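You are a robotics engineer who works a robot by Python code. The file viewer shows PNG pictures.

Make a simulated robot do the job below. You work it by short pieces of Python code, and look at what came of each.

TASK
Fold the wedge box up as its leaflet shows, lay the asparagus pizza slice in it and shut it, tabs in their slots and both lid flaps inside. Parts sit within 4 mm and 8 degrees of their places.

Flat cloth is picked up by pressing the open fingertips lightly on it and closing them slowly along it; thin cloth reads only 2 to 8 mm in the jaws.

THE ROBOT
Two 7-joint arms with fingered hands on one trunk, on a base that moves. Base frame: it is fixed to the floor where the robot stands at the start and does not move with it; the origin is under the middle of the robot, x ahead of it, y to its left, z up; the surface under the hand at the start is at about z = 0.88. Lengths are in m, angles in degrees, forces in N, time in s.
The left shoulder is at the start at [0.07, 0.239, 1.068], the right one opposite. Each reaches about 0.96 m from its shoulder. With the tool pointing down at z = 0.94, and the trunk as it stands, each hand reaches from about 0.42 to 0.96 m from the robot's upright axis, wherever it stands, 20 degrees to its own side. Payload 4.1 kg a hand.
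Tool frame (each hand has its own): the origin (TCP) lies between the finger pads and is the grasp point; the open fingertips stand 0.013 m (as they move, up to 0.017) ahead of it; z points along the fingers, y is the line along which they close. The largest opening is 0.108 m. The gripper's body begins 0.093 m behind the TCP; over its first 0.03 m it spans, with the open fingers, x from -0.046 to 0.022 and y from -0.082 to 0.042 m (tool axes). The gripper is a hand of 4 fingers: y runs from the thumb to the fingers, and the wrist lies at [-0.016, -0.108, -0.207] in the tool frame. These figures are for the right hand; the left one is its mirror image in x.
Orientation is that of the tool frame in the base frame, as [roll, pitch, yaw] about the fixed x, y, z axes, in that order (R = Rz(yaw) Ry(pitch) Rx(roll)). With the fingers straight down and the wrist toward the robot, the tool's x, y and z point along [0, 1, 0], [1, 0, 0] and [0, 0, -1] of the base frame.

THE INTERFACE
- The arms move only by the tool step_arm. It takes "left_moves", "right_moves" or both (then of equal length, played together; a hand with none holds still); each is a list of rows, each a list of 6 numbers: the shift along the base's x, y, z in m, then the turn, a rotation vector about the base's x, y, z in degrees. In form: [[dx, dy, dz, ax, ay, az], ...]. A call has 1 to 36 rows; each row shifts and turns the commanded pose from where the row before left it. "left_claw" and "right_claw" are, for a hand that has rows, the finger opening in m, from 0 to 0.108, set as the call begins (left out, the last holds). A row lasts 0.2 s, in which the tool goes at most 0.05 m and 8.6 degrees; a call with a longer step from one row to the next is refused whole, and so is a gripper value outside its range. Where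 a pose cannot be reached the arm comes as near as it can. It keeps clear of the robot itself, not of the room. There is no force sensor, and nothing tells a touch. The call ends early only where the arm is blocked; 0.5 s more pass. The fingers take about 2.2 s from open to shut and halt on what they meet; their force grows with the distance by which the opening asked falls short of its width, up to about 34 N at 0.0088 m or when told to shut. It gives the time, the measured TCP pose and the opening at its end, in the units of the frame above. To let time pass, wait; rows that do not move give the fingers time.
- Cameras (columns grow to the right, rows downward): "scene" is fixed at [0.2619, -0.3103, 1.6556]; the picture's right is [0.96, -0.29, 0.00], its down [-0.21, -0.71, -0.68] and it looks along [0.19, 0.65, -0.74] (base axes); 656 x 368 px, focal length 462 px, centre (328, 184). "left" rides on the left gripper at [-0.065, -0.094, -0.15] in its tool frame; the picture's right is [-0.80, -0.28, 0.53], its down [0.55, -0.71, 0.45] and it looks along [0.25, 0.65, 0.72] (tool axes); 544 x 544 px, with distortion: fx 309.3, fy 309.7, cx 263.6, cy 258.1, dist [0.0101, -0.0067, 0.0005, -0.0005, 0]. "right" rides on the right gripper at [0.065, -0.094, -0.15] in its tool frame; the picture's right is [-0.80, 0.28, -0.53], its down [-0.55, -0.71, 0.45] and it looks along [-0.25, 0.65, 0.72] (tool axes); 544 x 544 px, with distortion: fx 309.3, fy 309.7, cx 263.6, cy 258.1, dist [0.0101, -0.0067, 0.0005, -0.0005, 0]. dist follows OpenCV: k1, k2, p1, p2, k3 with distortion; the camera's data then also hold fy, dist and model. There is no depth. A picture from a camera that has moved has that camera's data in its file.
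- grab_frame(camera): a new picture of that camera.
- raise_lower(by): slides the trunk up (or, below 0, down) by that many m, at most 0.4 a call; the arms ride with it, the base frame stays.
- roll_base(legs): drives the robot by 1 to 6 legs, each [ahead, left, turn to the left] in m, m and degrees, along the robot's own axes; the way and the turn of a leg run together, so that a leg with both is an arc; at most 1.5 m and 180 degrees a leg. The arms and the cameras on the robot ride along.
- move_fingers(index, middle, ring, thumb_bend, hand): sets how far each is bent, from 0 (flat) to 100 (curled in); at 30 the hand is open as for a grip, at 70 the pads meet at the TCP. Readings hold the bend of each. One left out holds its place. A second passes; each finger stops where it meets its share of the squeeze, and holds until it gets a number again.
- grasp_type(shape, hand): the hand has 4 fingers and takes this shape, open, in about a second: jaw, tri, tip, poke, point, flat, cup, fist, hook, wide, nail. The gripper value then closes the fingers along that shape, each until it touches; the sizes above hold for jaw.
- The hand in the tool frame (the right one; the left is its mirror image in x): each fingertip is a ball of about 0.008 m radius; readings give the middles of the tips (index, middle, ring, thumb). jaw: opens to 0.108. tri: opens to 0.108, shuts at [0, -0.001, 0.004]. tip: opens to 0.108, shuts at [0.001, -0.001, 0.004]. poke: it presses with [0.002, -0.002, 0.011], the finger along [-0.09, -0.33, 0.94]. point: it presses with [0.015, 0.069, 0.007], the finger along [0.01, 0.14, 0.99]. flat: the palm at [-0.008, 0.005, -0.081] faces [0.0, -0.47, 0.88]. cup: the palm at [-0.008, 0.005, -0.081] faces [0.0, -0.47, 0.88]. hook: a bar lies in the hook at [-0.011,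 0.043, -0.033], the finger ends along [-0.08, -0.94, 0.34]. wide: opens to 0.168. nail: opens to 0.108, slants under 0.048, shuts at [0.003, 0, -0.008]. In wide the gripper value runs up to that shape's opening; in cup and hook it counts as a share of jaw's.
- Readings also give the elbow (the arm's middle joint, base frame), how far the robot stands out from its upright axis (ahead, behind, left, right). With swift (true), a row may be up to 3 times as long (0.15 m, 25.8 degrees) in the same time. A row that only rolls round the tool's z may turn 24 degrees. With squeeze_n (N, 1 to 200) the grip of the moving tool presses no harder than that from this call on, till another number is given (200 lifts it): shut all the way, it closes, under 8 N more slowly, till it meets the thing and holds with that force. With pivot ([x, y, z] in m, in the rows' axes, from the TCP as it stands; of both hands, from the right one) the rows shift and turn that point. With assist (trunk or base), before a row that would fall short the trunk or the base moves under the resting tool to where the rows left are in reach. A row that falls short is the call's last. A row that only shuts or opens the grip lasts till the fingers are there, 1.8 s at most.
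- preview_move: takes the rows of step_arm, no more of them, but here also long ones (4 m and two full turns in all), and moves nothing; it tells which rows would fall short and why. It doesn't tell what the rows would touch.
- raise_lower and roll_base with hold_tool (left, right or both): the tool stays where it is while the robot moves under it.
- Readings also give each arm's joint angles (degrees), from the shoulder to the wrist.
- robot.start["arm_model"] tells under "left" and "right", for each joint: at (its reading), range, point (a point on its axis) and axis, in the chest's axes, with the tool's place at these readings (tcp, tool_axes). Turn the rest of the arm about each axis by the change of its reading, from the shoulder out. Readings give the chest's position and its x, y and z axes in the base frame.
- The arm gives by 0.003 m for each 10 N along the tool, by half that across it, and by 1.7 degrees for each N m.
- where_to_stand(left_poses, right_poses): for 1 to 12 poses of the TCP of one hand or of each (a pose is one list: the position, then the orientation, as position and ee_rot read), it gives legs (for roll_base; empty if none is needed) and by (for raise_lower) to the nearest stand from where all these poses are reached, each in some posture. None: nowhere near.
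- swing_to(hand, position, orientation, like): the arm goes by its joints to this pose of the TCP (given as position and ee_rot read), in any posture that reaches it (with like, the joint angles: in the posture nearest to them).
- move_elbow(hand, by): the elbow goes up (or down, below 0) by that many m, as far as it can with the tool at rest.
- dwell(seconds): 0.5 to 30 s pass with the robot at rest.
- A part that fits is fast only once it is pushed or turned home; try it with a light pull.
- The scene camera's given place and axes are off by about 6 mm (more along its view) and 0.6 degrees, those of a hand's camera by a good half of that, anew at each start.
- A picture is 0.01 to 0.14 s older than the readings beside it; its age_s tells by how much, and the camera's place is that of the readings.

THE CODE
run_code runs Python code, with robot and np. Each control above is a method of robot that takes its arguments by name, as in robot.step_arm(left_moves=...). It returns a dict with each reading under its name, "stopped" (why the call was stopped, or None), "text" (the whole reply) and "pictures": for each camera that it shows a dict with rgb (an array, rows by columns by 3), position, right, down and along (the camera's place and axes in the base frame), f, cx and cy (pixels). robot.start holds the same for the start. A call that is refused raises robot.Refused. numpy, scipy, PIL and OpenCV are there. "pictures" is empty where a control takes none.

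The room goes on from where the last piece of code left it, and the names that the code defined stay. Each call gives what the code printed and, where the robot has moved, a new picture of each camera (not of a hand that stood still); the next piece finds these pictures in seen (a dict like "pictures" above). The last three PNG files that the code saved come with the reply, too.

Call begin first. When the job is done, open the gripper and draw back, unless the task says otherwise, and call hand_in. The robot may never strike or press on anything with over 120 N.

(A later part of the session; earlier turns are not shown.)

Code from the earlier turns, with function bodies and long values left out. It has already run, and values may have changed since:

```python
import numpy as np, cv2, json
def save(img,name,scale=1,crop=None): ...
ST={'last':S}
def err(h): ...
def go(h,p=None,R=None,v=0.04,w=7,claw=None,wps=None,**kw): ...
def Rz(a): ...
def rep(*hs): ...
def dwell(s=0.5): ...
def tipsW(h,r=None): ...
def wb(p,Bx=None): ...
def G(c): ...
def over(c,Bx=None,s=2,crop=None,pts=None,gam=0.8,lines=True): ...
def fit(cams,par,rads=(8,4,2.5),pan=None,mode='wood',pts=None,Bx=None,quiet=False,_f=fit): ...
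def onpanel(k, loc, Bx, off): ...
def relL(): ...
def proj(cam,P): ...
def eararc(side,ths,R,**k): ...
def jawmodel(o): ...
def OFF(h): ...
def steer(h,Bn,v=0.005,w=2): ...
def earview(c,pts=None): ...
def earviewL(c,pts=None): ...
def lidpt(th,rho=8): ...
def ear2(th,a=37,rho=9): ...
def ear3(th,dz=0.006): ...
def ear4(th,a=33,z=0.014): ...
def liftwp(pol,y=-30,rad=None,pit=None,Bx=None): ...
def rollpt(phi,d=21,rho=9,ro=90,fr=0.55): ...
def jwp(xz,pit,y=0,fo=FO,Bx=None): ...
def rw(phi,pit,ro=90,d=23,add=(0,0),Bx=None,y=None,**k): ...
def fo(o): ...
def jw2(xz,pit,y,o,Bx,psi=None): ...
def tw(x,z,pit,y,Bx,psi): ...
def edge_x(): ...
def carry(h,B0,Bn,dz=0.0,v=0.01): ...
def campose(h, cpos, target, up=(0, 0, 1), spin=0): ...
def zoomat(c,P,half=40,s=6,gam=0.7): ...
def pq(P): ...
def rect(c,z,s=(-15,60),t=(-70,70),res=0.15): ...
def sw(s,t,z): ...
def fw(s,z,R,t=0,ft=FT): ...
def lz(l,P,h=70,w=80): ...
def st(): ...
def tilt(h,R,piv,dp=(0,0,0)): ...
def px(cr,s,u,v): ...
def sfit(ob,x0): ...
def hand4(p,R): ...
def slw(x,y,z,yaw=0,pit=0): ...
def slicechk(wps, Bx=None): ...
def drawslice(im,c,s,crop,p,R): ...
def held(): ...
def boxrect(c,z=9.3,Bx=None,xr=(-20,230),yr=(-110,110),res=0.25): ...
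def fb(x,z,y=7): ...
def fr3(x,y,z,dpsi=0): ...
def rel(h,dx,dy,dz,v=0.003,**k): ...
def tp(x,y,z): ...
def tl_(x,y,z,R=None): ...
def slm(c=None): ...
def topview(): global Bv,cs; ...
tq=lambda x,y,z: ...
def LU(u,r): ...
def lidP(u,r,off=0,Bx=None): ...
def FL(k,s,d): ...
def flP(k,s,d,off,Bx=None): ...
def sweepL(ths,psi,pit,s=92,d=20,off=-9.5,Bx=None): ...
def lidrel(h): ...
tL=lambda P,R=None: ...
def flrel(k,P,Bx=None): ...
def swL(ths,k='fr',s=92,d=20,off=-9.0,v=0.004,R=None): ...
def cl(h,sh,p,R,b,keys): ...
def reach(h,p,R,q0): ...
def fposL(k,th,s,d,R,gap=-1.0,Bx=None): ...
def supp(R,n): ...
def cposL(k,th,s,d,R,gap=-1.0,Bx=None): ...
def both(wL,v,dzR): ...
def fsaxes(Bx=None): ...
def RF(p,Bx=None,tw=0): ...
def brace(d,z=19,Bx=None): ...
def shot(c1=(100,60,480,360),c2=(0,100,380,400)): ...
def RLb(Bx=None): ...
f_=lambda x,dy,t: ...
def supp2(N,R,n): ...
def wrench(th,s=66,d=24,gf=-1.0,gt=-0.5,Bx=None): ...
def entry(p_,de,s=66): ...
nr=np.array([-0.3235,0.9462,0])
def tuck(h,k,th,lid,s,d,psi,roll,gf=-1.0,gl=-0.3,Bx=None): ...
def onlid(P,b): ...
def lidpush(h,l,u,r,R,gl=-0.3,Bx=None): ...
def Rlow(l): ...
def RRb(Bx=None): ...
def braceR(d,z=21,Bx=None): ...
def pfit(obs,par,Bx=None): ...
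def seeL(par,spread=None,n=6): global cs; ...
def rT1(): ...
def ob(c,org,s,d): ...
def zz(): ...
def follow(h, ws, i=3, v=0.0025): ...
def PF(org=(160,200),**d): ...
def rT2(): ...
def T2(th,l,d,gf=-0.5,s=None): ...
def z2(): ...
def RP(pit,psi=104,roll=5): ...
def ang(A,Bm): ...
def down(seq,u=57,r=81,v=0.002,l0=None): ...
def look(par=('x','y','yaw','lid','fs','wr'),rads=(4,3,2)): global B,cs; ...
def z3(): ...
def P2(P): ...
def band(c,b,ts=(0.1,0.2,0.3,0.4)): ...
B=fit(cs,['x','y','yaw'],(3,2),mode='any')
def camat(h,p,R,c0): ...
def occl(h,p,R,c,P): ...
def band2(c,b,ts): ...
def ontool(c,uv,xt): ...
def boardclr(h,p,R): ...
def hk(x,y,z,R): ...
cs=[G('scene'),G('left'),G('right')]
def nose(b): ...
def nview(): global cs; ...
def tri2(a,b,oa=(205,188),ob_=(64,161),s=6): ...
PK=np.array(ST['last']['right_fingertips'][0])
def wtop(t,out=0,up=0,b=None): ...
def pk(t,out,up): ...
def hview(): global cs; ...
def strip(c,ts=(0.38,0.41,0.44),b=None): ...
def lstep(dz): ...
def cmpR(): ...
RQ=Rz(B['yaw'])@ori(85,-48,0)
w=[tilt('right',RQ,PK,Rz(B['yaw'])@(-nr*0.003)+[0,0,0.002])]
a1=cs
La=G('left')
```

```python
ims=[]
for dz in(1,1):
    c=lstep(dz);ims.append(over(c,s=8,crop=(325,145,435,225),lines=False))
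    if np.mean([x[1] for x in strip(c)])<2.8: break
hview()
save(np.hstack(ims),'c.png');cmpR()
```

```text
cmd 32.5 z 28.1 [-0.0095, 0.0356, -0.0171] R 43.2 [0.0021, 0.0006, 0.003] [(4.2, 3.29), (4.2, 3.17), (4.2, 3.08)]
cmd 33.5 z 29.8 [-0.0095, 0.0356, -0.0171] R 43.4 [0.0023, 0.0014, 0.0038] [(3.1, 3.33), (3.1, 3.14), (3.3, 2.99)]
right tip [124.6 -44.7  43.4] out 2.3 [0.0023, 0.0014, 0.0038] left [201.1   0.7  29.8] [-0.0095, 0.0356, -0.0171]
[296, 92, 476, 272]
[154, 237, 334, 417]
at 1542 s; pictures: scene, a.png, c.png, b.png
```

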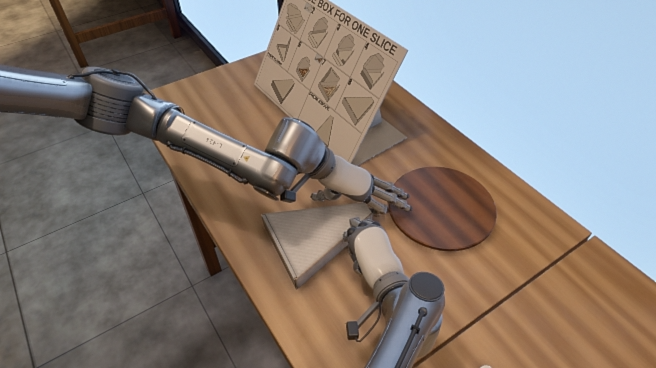

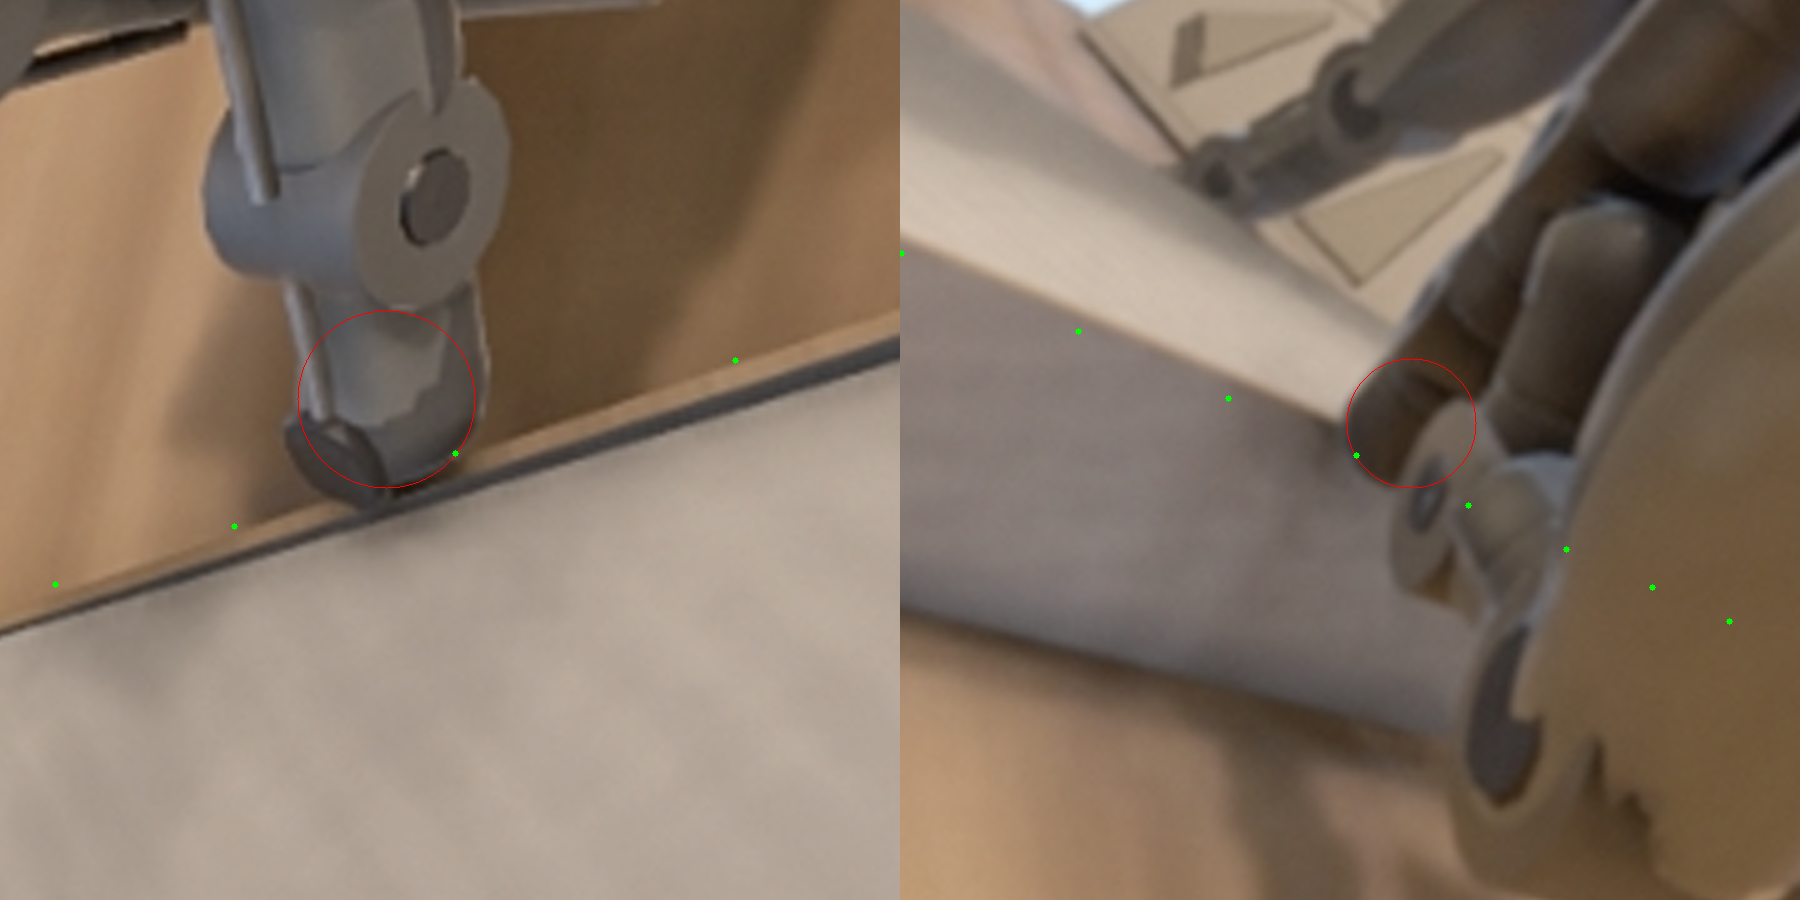

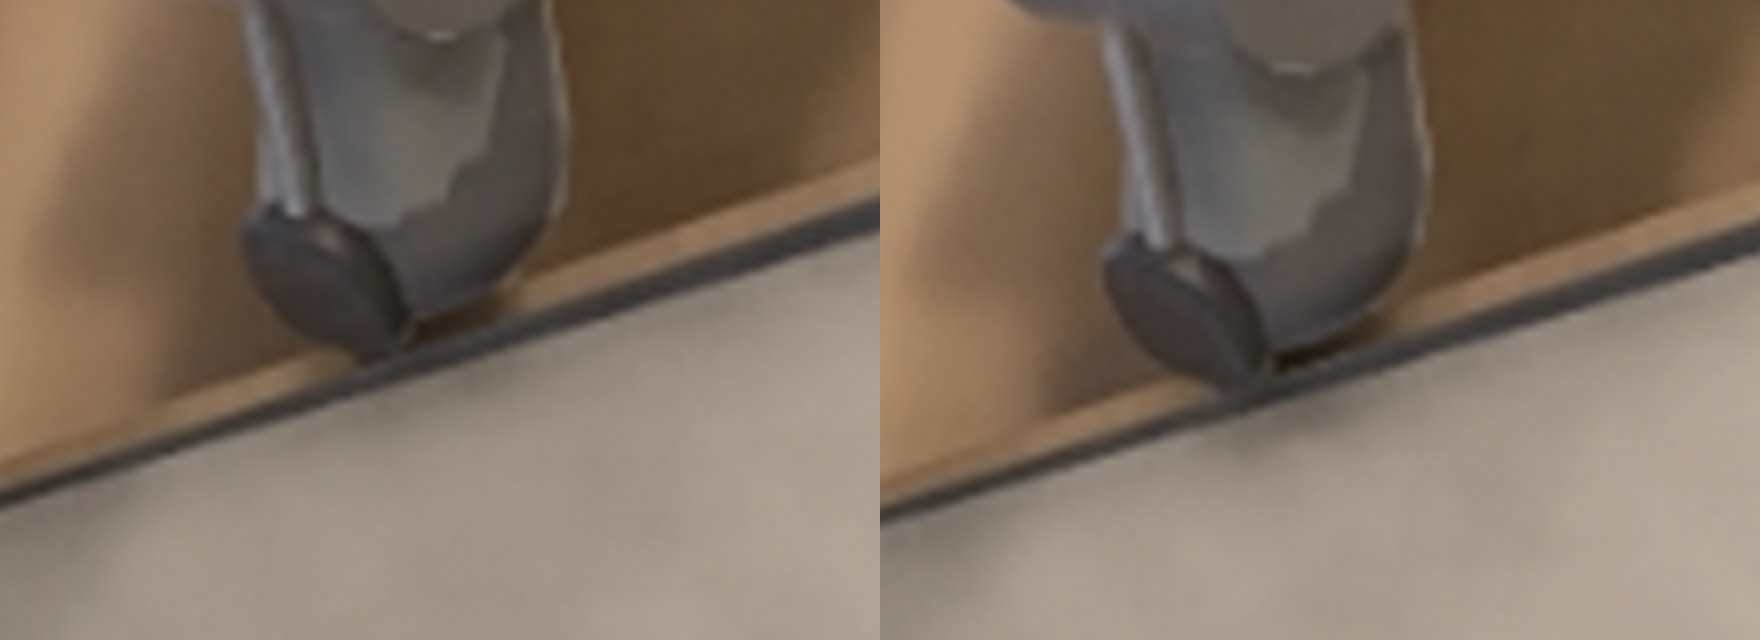

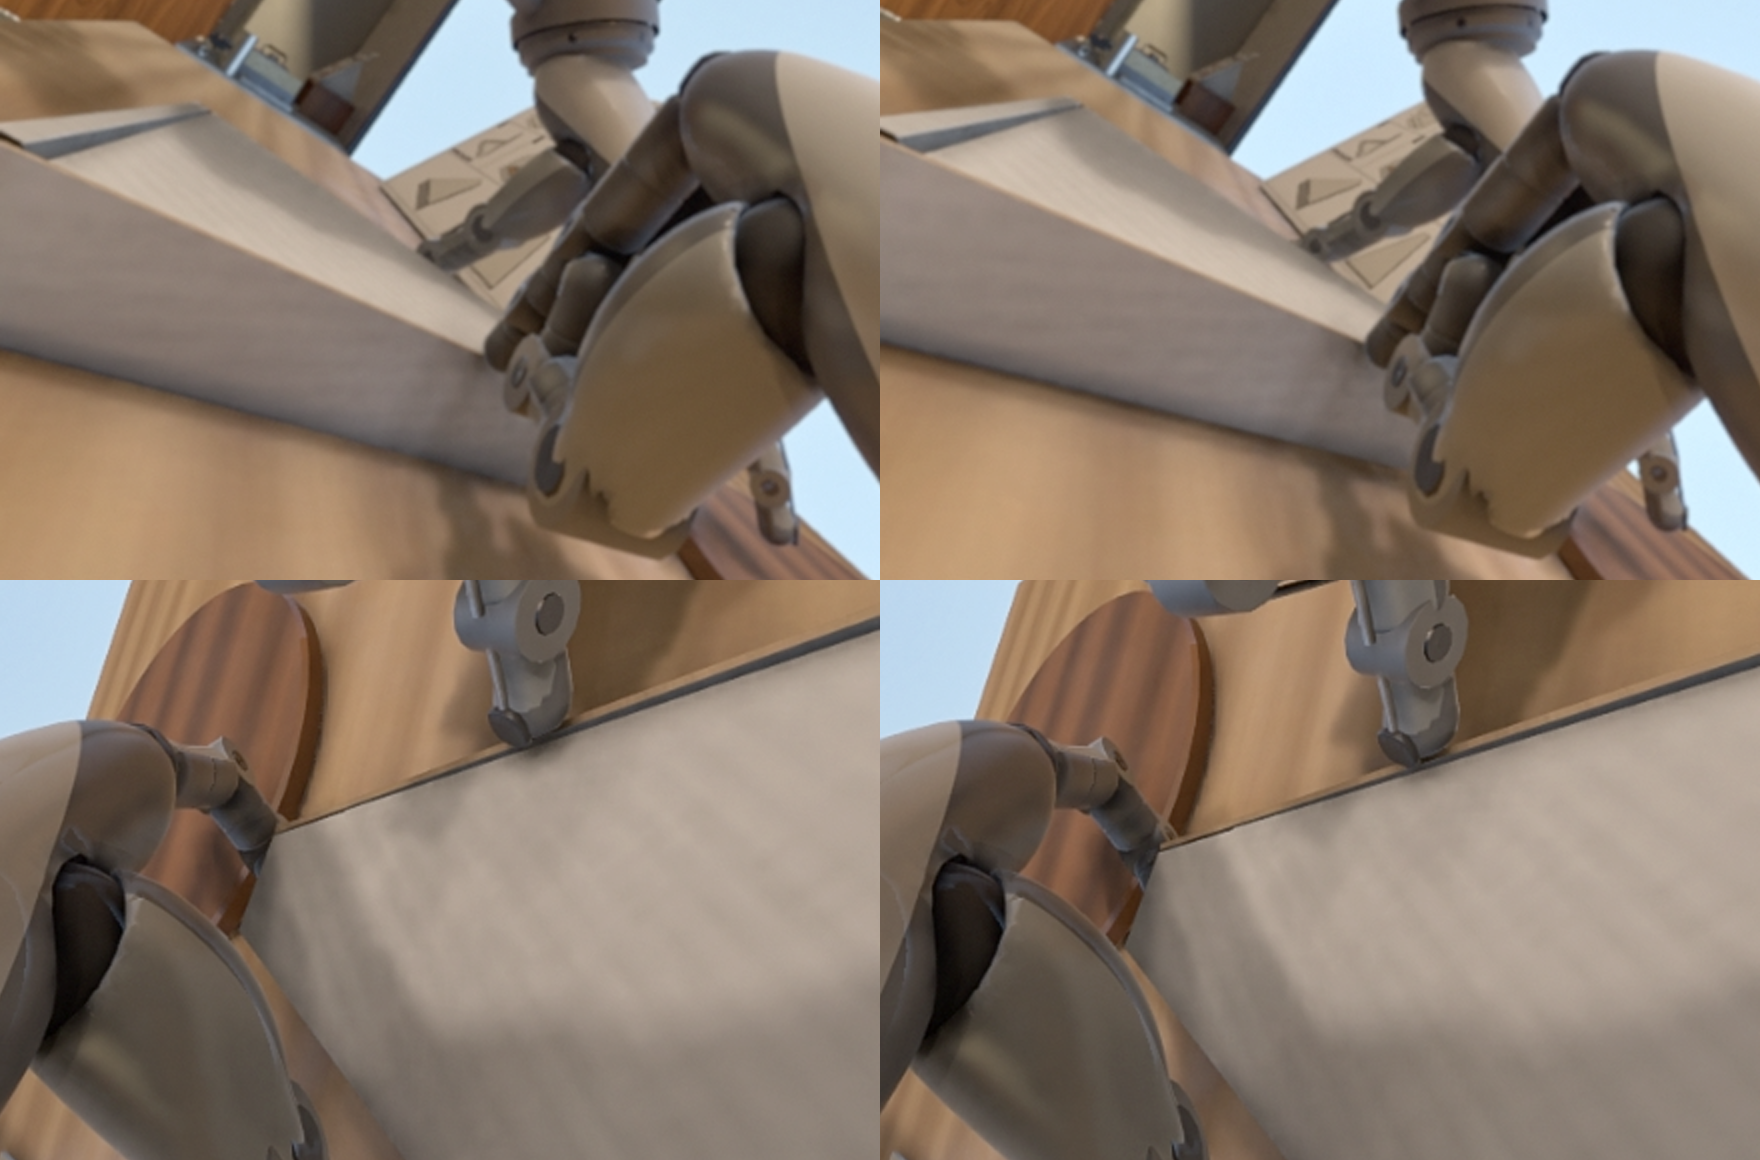

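```python
def rstep(dz,dy=0):
    rel('right',-0.32*dy,0.95*dy,dz,v=0.001);dwell(0.6);c=G('left')
    print('L z',round(wb(tipsW('left')[0])[2],1),ST['last']['left_fingertips'][0],np.round(err('left')[0],1),'R',round(wb(tipsW('right')[0])[2],1),ST['last']['right_fingertips'][0],np.round(err('right')[0],1),strip(c));return c
ims=[]
for dz in(-1,-1,-1,-1):
    c=rstep(dz);ims.append(over(c,s=6,crop=(340,150,415,225),lines=False))
    if np.mean([x[1] for x in strip(c)])<2.8: break
hview()
save(np.hstack(ims),'c.png');cmpR()
```

```text
L z 29.6 [-0.0095, 0.0356, -0.0171] [ 3.2  1.2 -3.7] R 42.2 [0.0022, 0.0015, 0.0027] [1.2 1.  1.4] [(4.8, 3.32), (4.9, 3.14), (5.0, 3.04)]
L z 29.4 [-0.0095, 0.0356, -0.0171] [ 3.2  1.3 -3.9] R 40.2 [0.0019, -0.0004, 0.0027] [1.2 0.4 1.8] [(7.1, 3.26), (7.2, 3.19), (7.1, 3.09)]
L z 29.2 [-0.0086, 0.0362, -0.0168] [ 3.2  1.3 -4. ] R 39.3 [0.0019, -0.0004, 0.0027] [ 1.4 -0.   1.9] [(7.2, 3.26), (7.4, 3.13), (7.4, 3.03)]
L z 29.2 [-0.0086, 0.0362, -0.0168] [ 3.2  1.3 -4. ] R 38.4 [0.003, -0.0001, 0.0037] [1.7 0.1 2.5] [(7.3, 3.2), (7.4, 3.13), (7.4, 3.03)]
right tip [124.  -45.7  38.4] out 3.0 [0.003, -0.0001, 0.0037] left [202.1   1.1  29.2] [-0.0086, 0.0362, -0.0168]
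[295, 91, 475, 271]
[157, 231, 337, 411]
at 1546 s; pictures: scene, a.png, c.png, b.png
```

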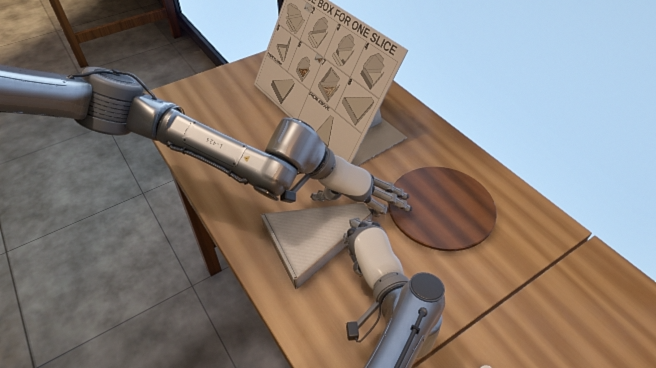

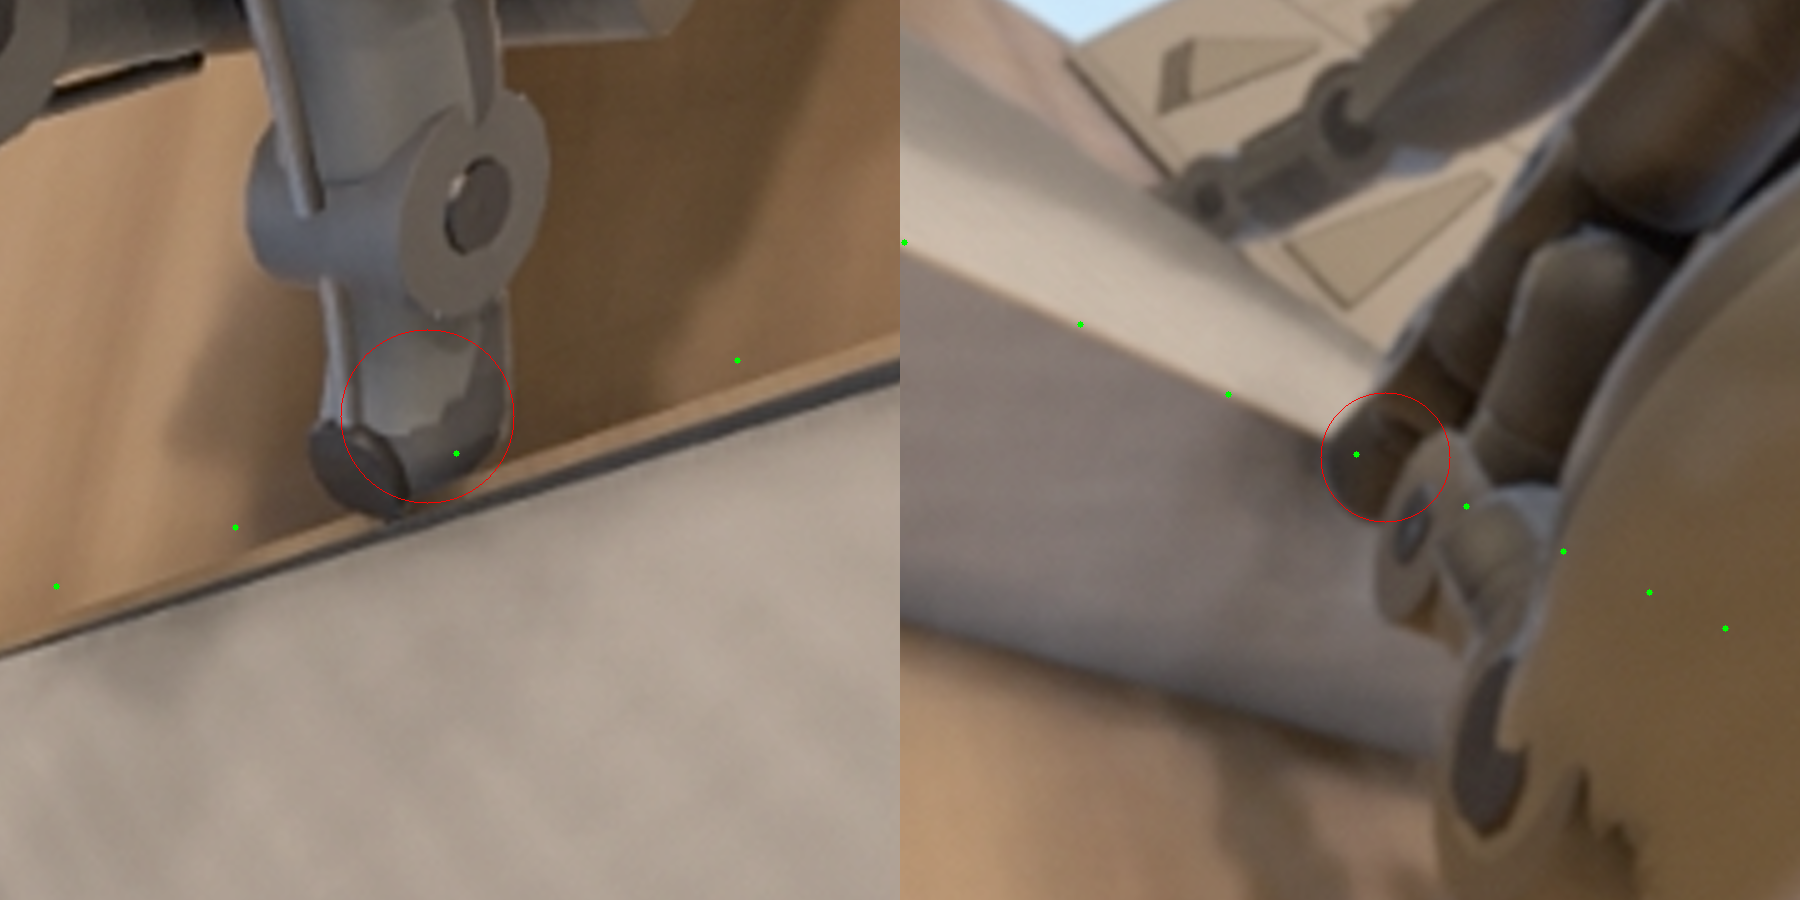

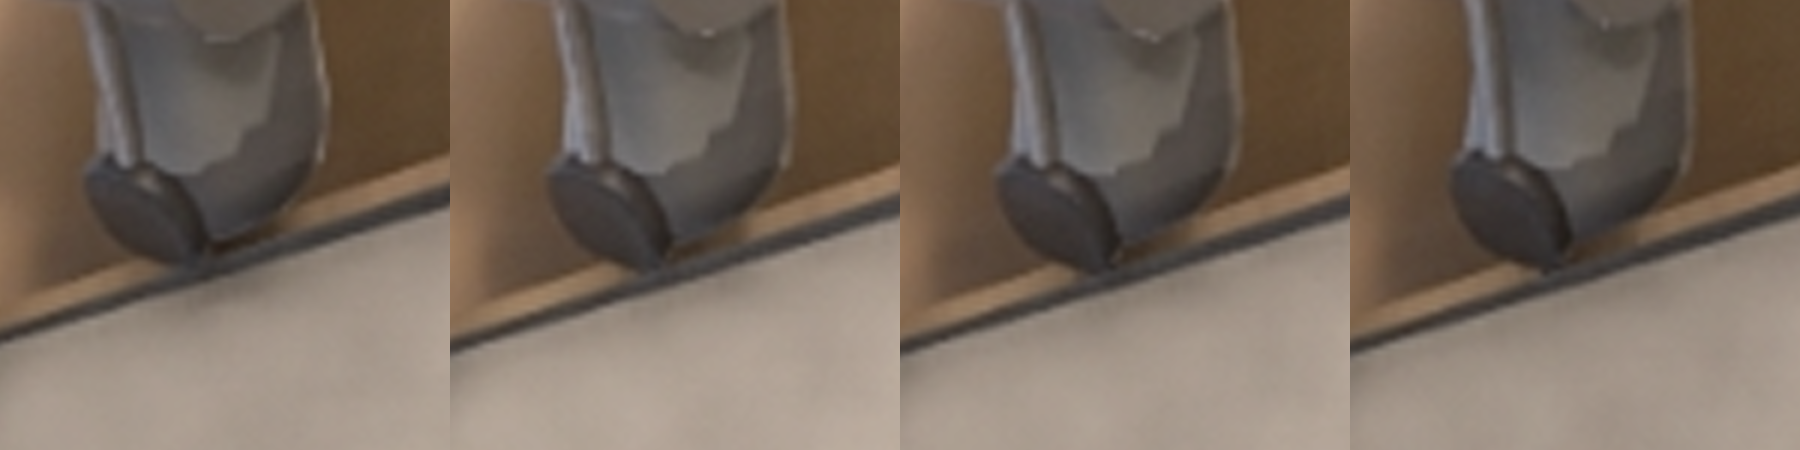

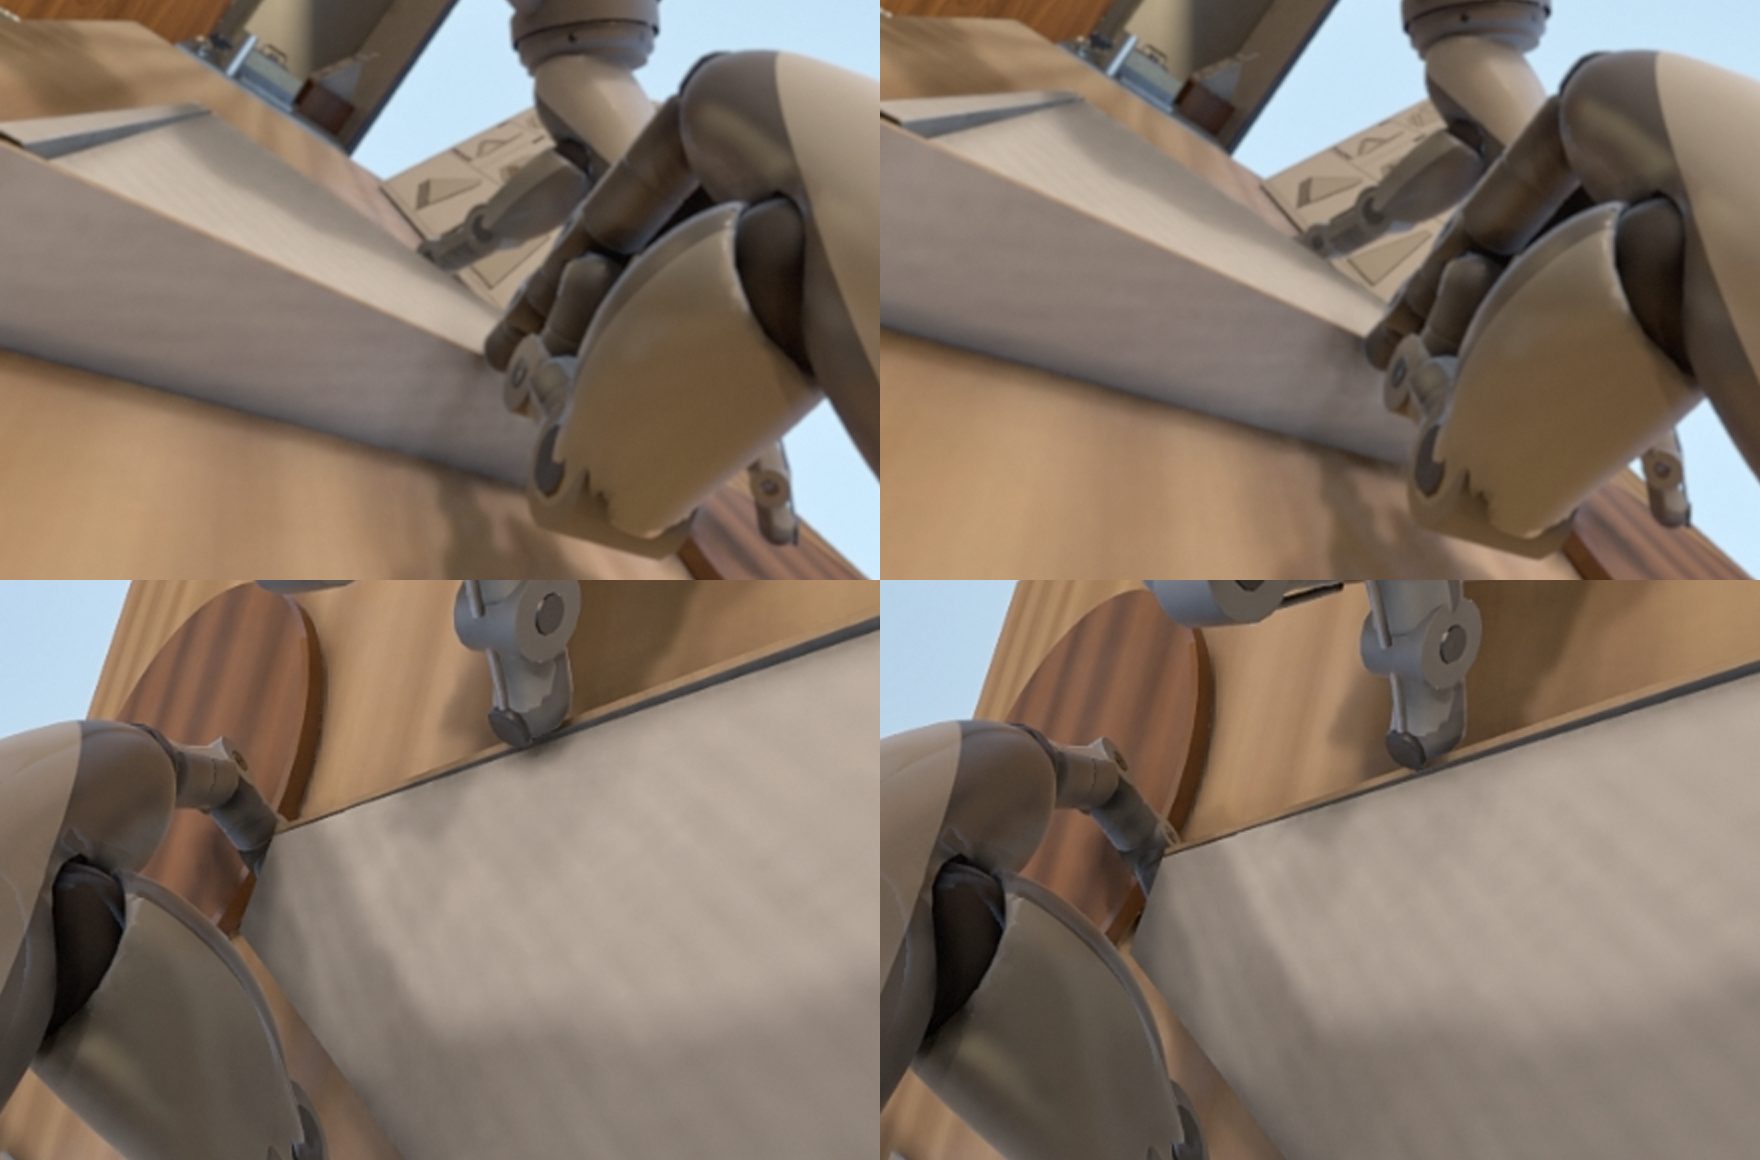

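```python
ims=[]
def narrow(c): return np.mean([x[1] for x in strip(c)])<2.8
for h,dz in(('l',1),('l',1),('r',-1),('l',1),('l',1)):
    c=(lstep if h=='l' else rstep)(dz);ims.append(over(c,s=5,crop=(345,155,417,230),lines=False))
    if narrow(c): break
print(err('left'),err('right'))
hview()
save(np.hstack(ims),'c.png');cmpR()
```

```text
cmd 34.5 z 30.8 [-0.0086, 0.0362, -0.0168] R 39.4 [0.0024, 0.0006, 0.003] [(10.0, 3.19), (10.1, 3.06), (9.9, 3.02)]
cmd 35.5 z 31.8 [-0.0086, 0.0362, -0.0168] R 40.0 [0.0023, 0.0031, 0.0037] [(0.5, 8.16), (9.4, 3.08), (9.3, 2.98)]
L z 31.3 [-0.0086, 0.0362, -0.0168] [ 2.7  2.1 -3.9] R 40.3 [0.002, 0.004, 0.0036] [ 3.1 -1.   2.3] [(3.9, 7.74), (12.3, 3.12), (12.0, 3.08)]
cmd 36.5 z 31.2 [-0.0086, 0.0362, -0.0168] R 40.8 [0.002, 0.004, 0.0036] [(13.2, 2.65), (12.8, 3.01), (12.6, 2.83)]
cmd 37.5 z 33.3 [-0.0086, 0.0362, -0.0168] R 41.5 [0.002, 0.004, 0.0036] [(13.1, 2.73), (12.8, 3.03), (12.6, 2.86)]
(array([ 2.7,  2.5, -3.9]), array([0.4, 0.1, 0.2])) (array([1.4, 0.6, 3.5]), array([-0.1, -0.2, -0.2]))
right tip [124.9 -42.7  41.5] out 0.5 [0.002, 0.004, 0.0036] left [201.5   2.3  33.2] [-0.0086, 0.0362, -0.0168]
[300, 93, 480, 273]
[156, 233, 336, 413]
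at 1552 s; pictures: scene, left, a.png, c.png, b.png
```

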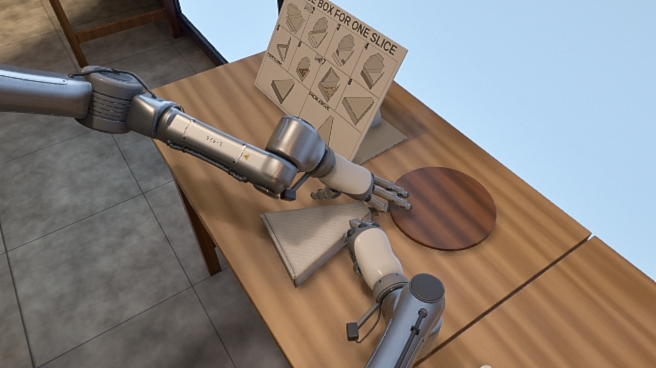

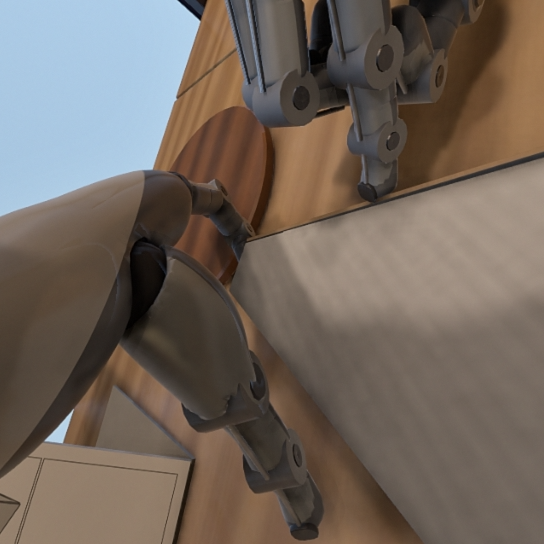

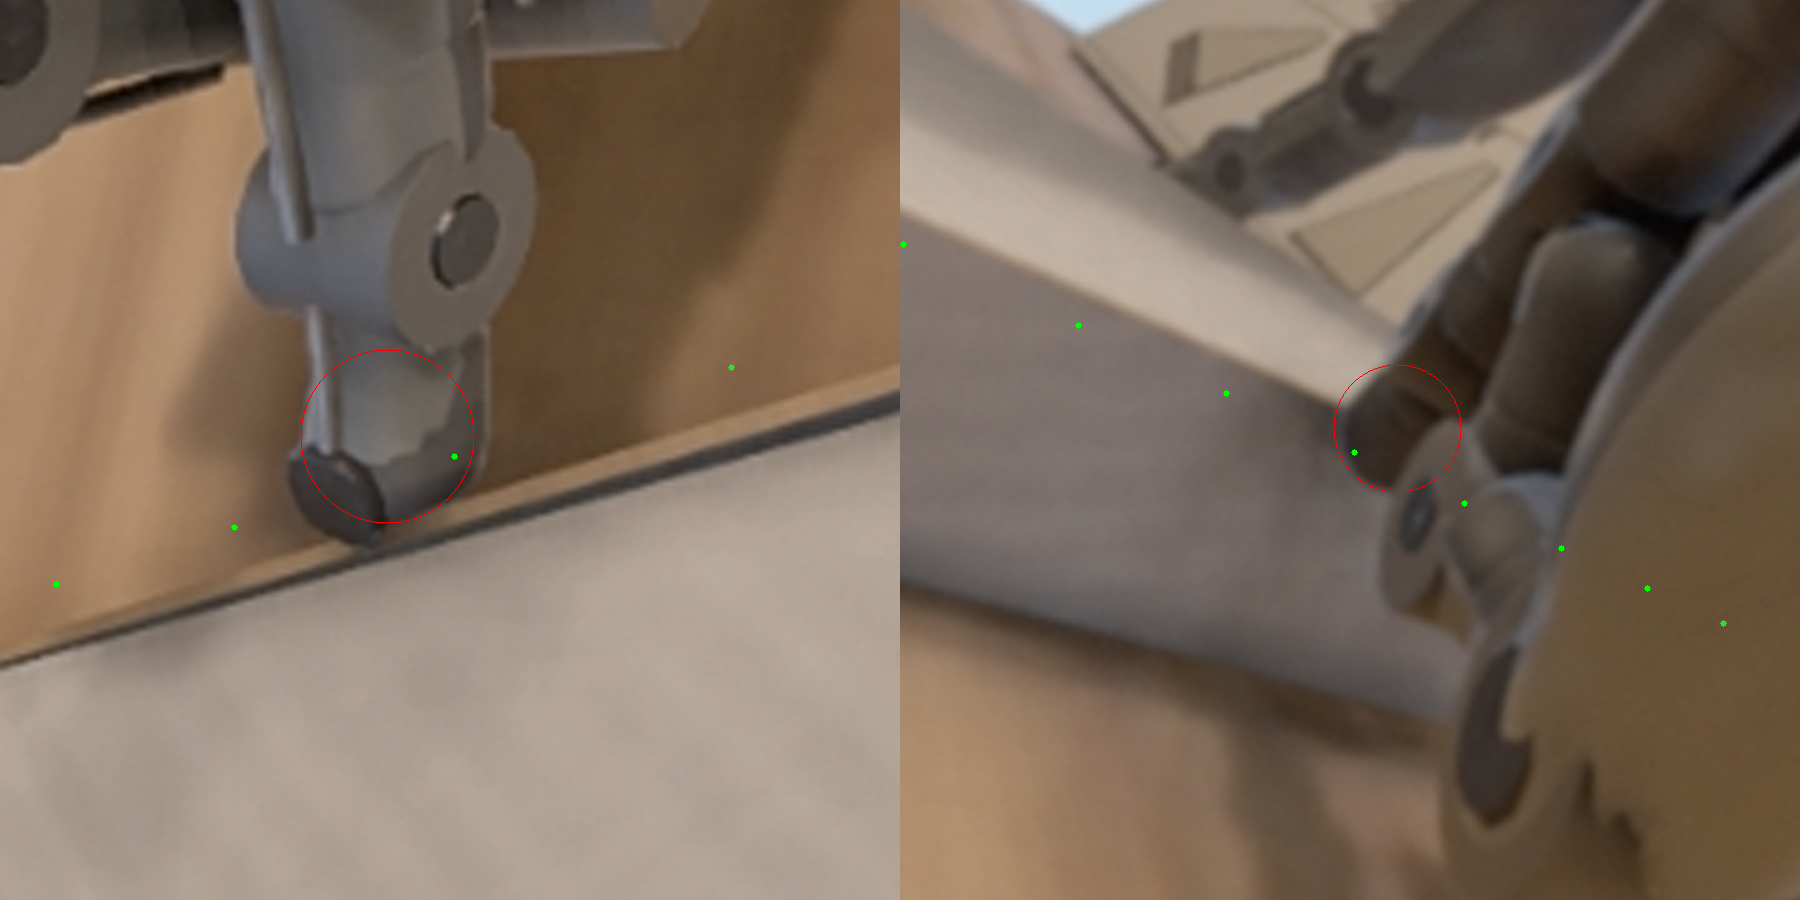

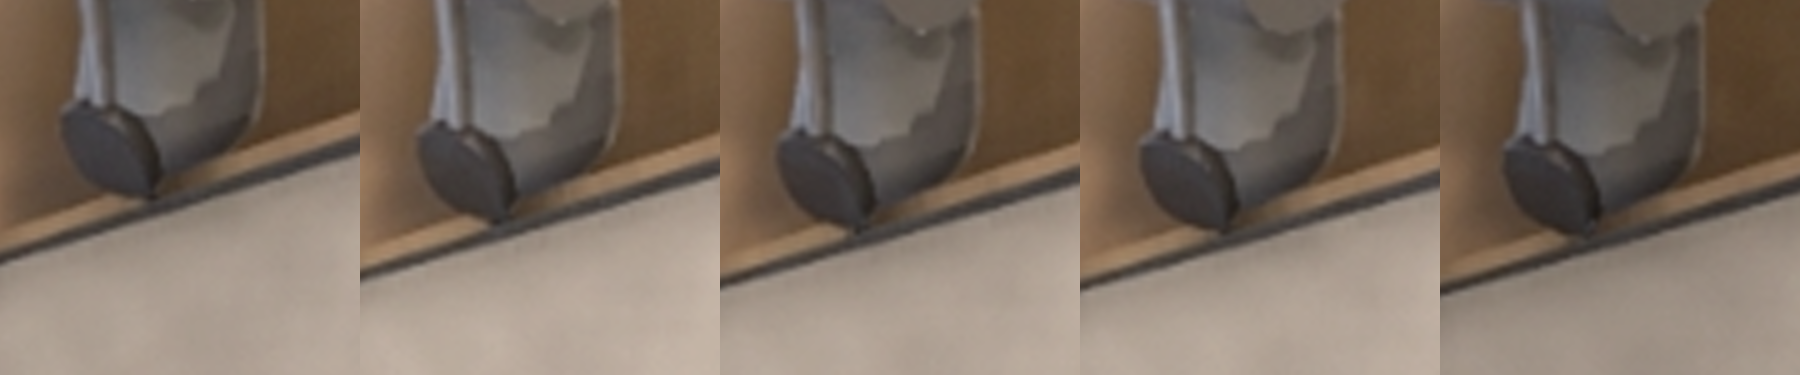

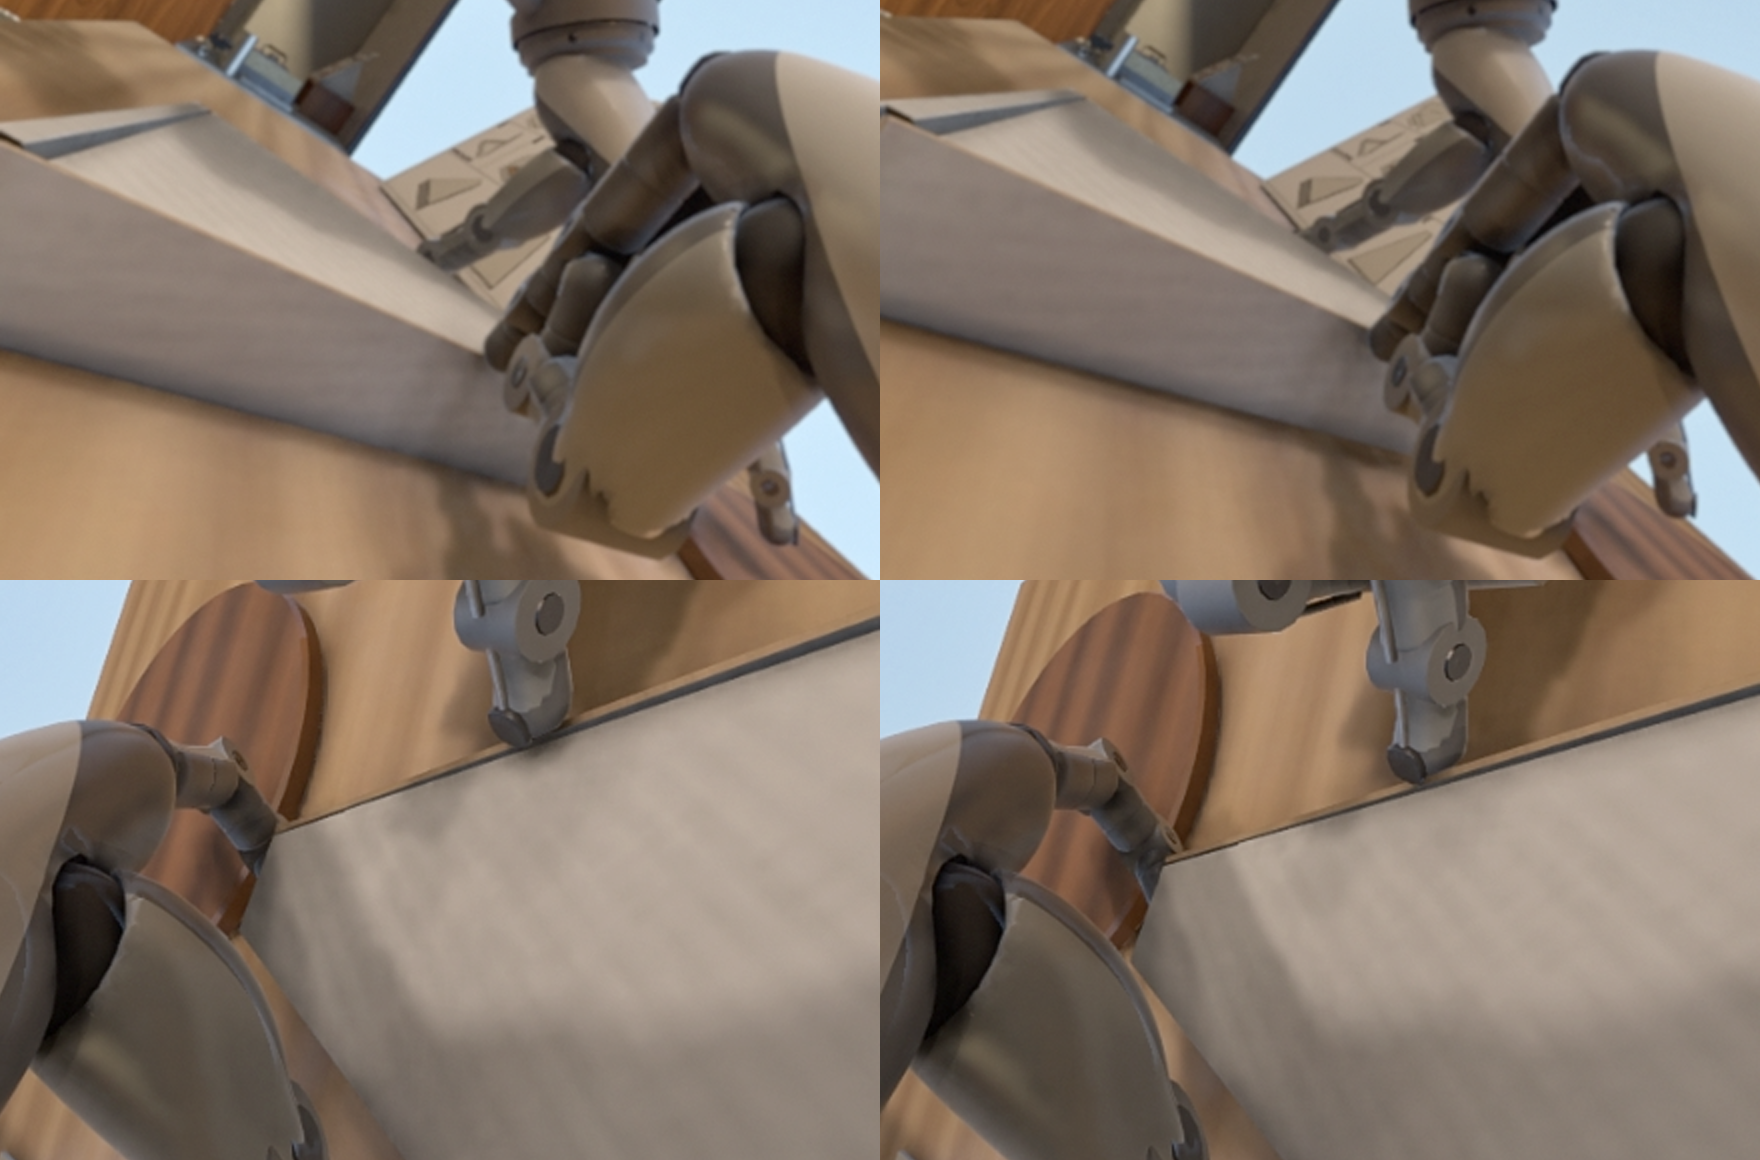

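```python
Bq=dict(B);fit(cs,['x','y','yaw'],(12,8,4),mode='any',Bx=Bq);fit(cs,['x','y','z','yaw','pitch','roll'],(6,4,2.5),mode='any',Bx=Bq)
save(np.hstack([over(cs[1],Bq,s=1.7),over(cs[2],Bq,s=1.7)]),'a.png')
save(np.hstack([over(La,s=7,crop=(185,170,305,290),lines=False),over(cs[1],s=7,crop=(185,170,305,290),lines=False)]),'b.png')
print(np.round([onpanel('base',q,Bq,0)[2]*1000 for q in[(0,85),(0,-85),(202,0)]],1),np.round([onpanel('base',q,B,0)[2]*1000 for q in[(0,85),(0,-85),(202,0)]],1))
```

```text
{'x': 90.7, 'y': 9.2, 'yaw': -6.2} [259, 27, 164]
{'x': 93.9, 'y': 9.4, 'z': 2.3, 'yaw': -6.6, 'pitch': -0.2, 'roll': 0.5} [259, 68, 146]
[3.1 1.5 2.9] [0.3 0.7 1.3]
at 1552 s; pictures: a.png, b.png
```

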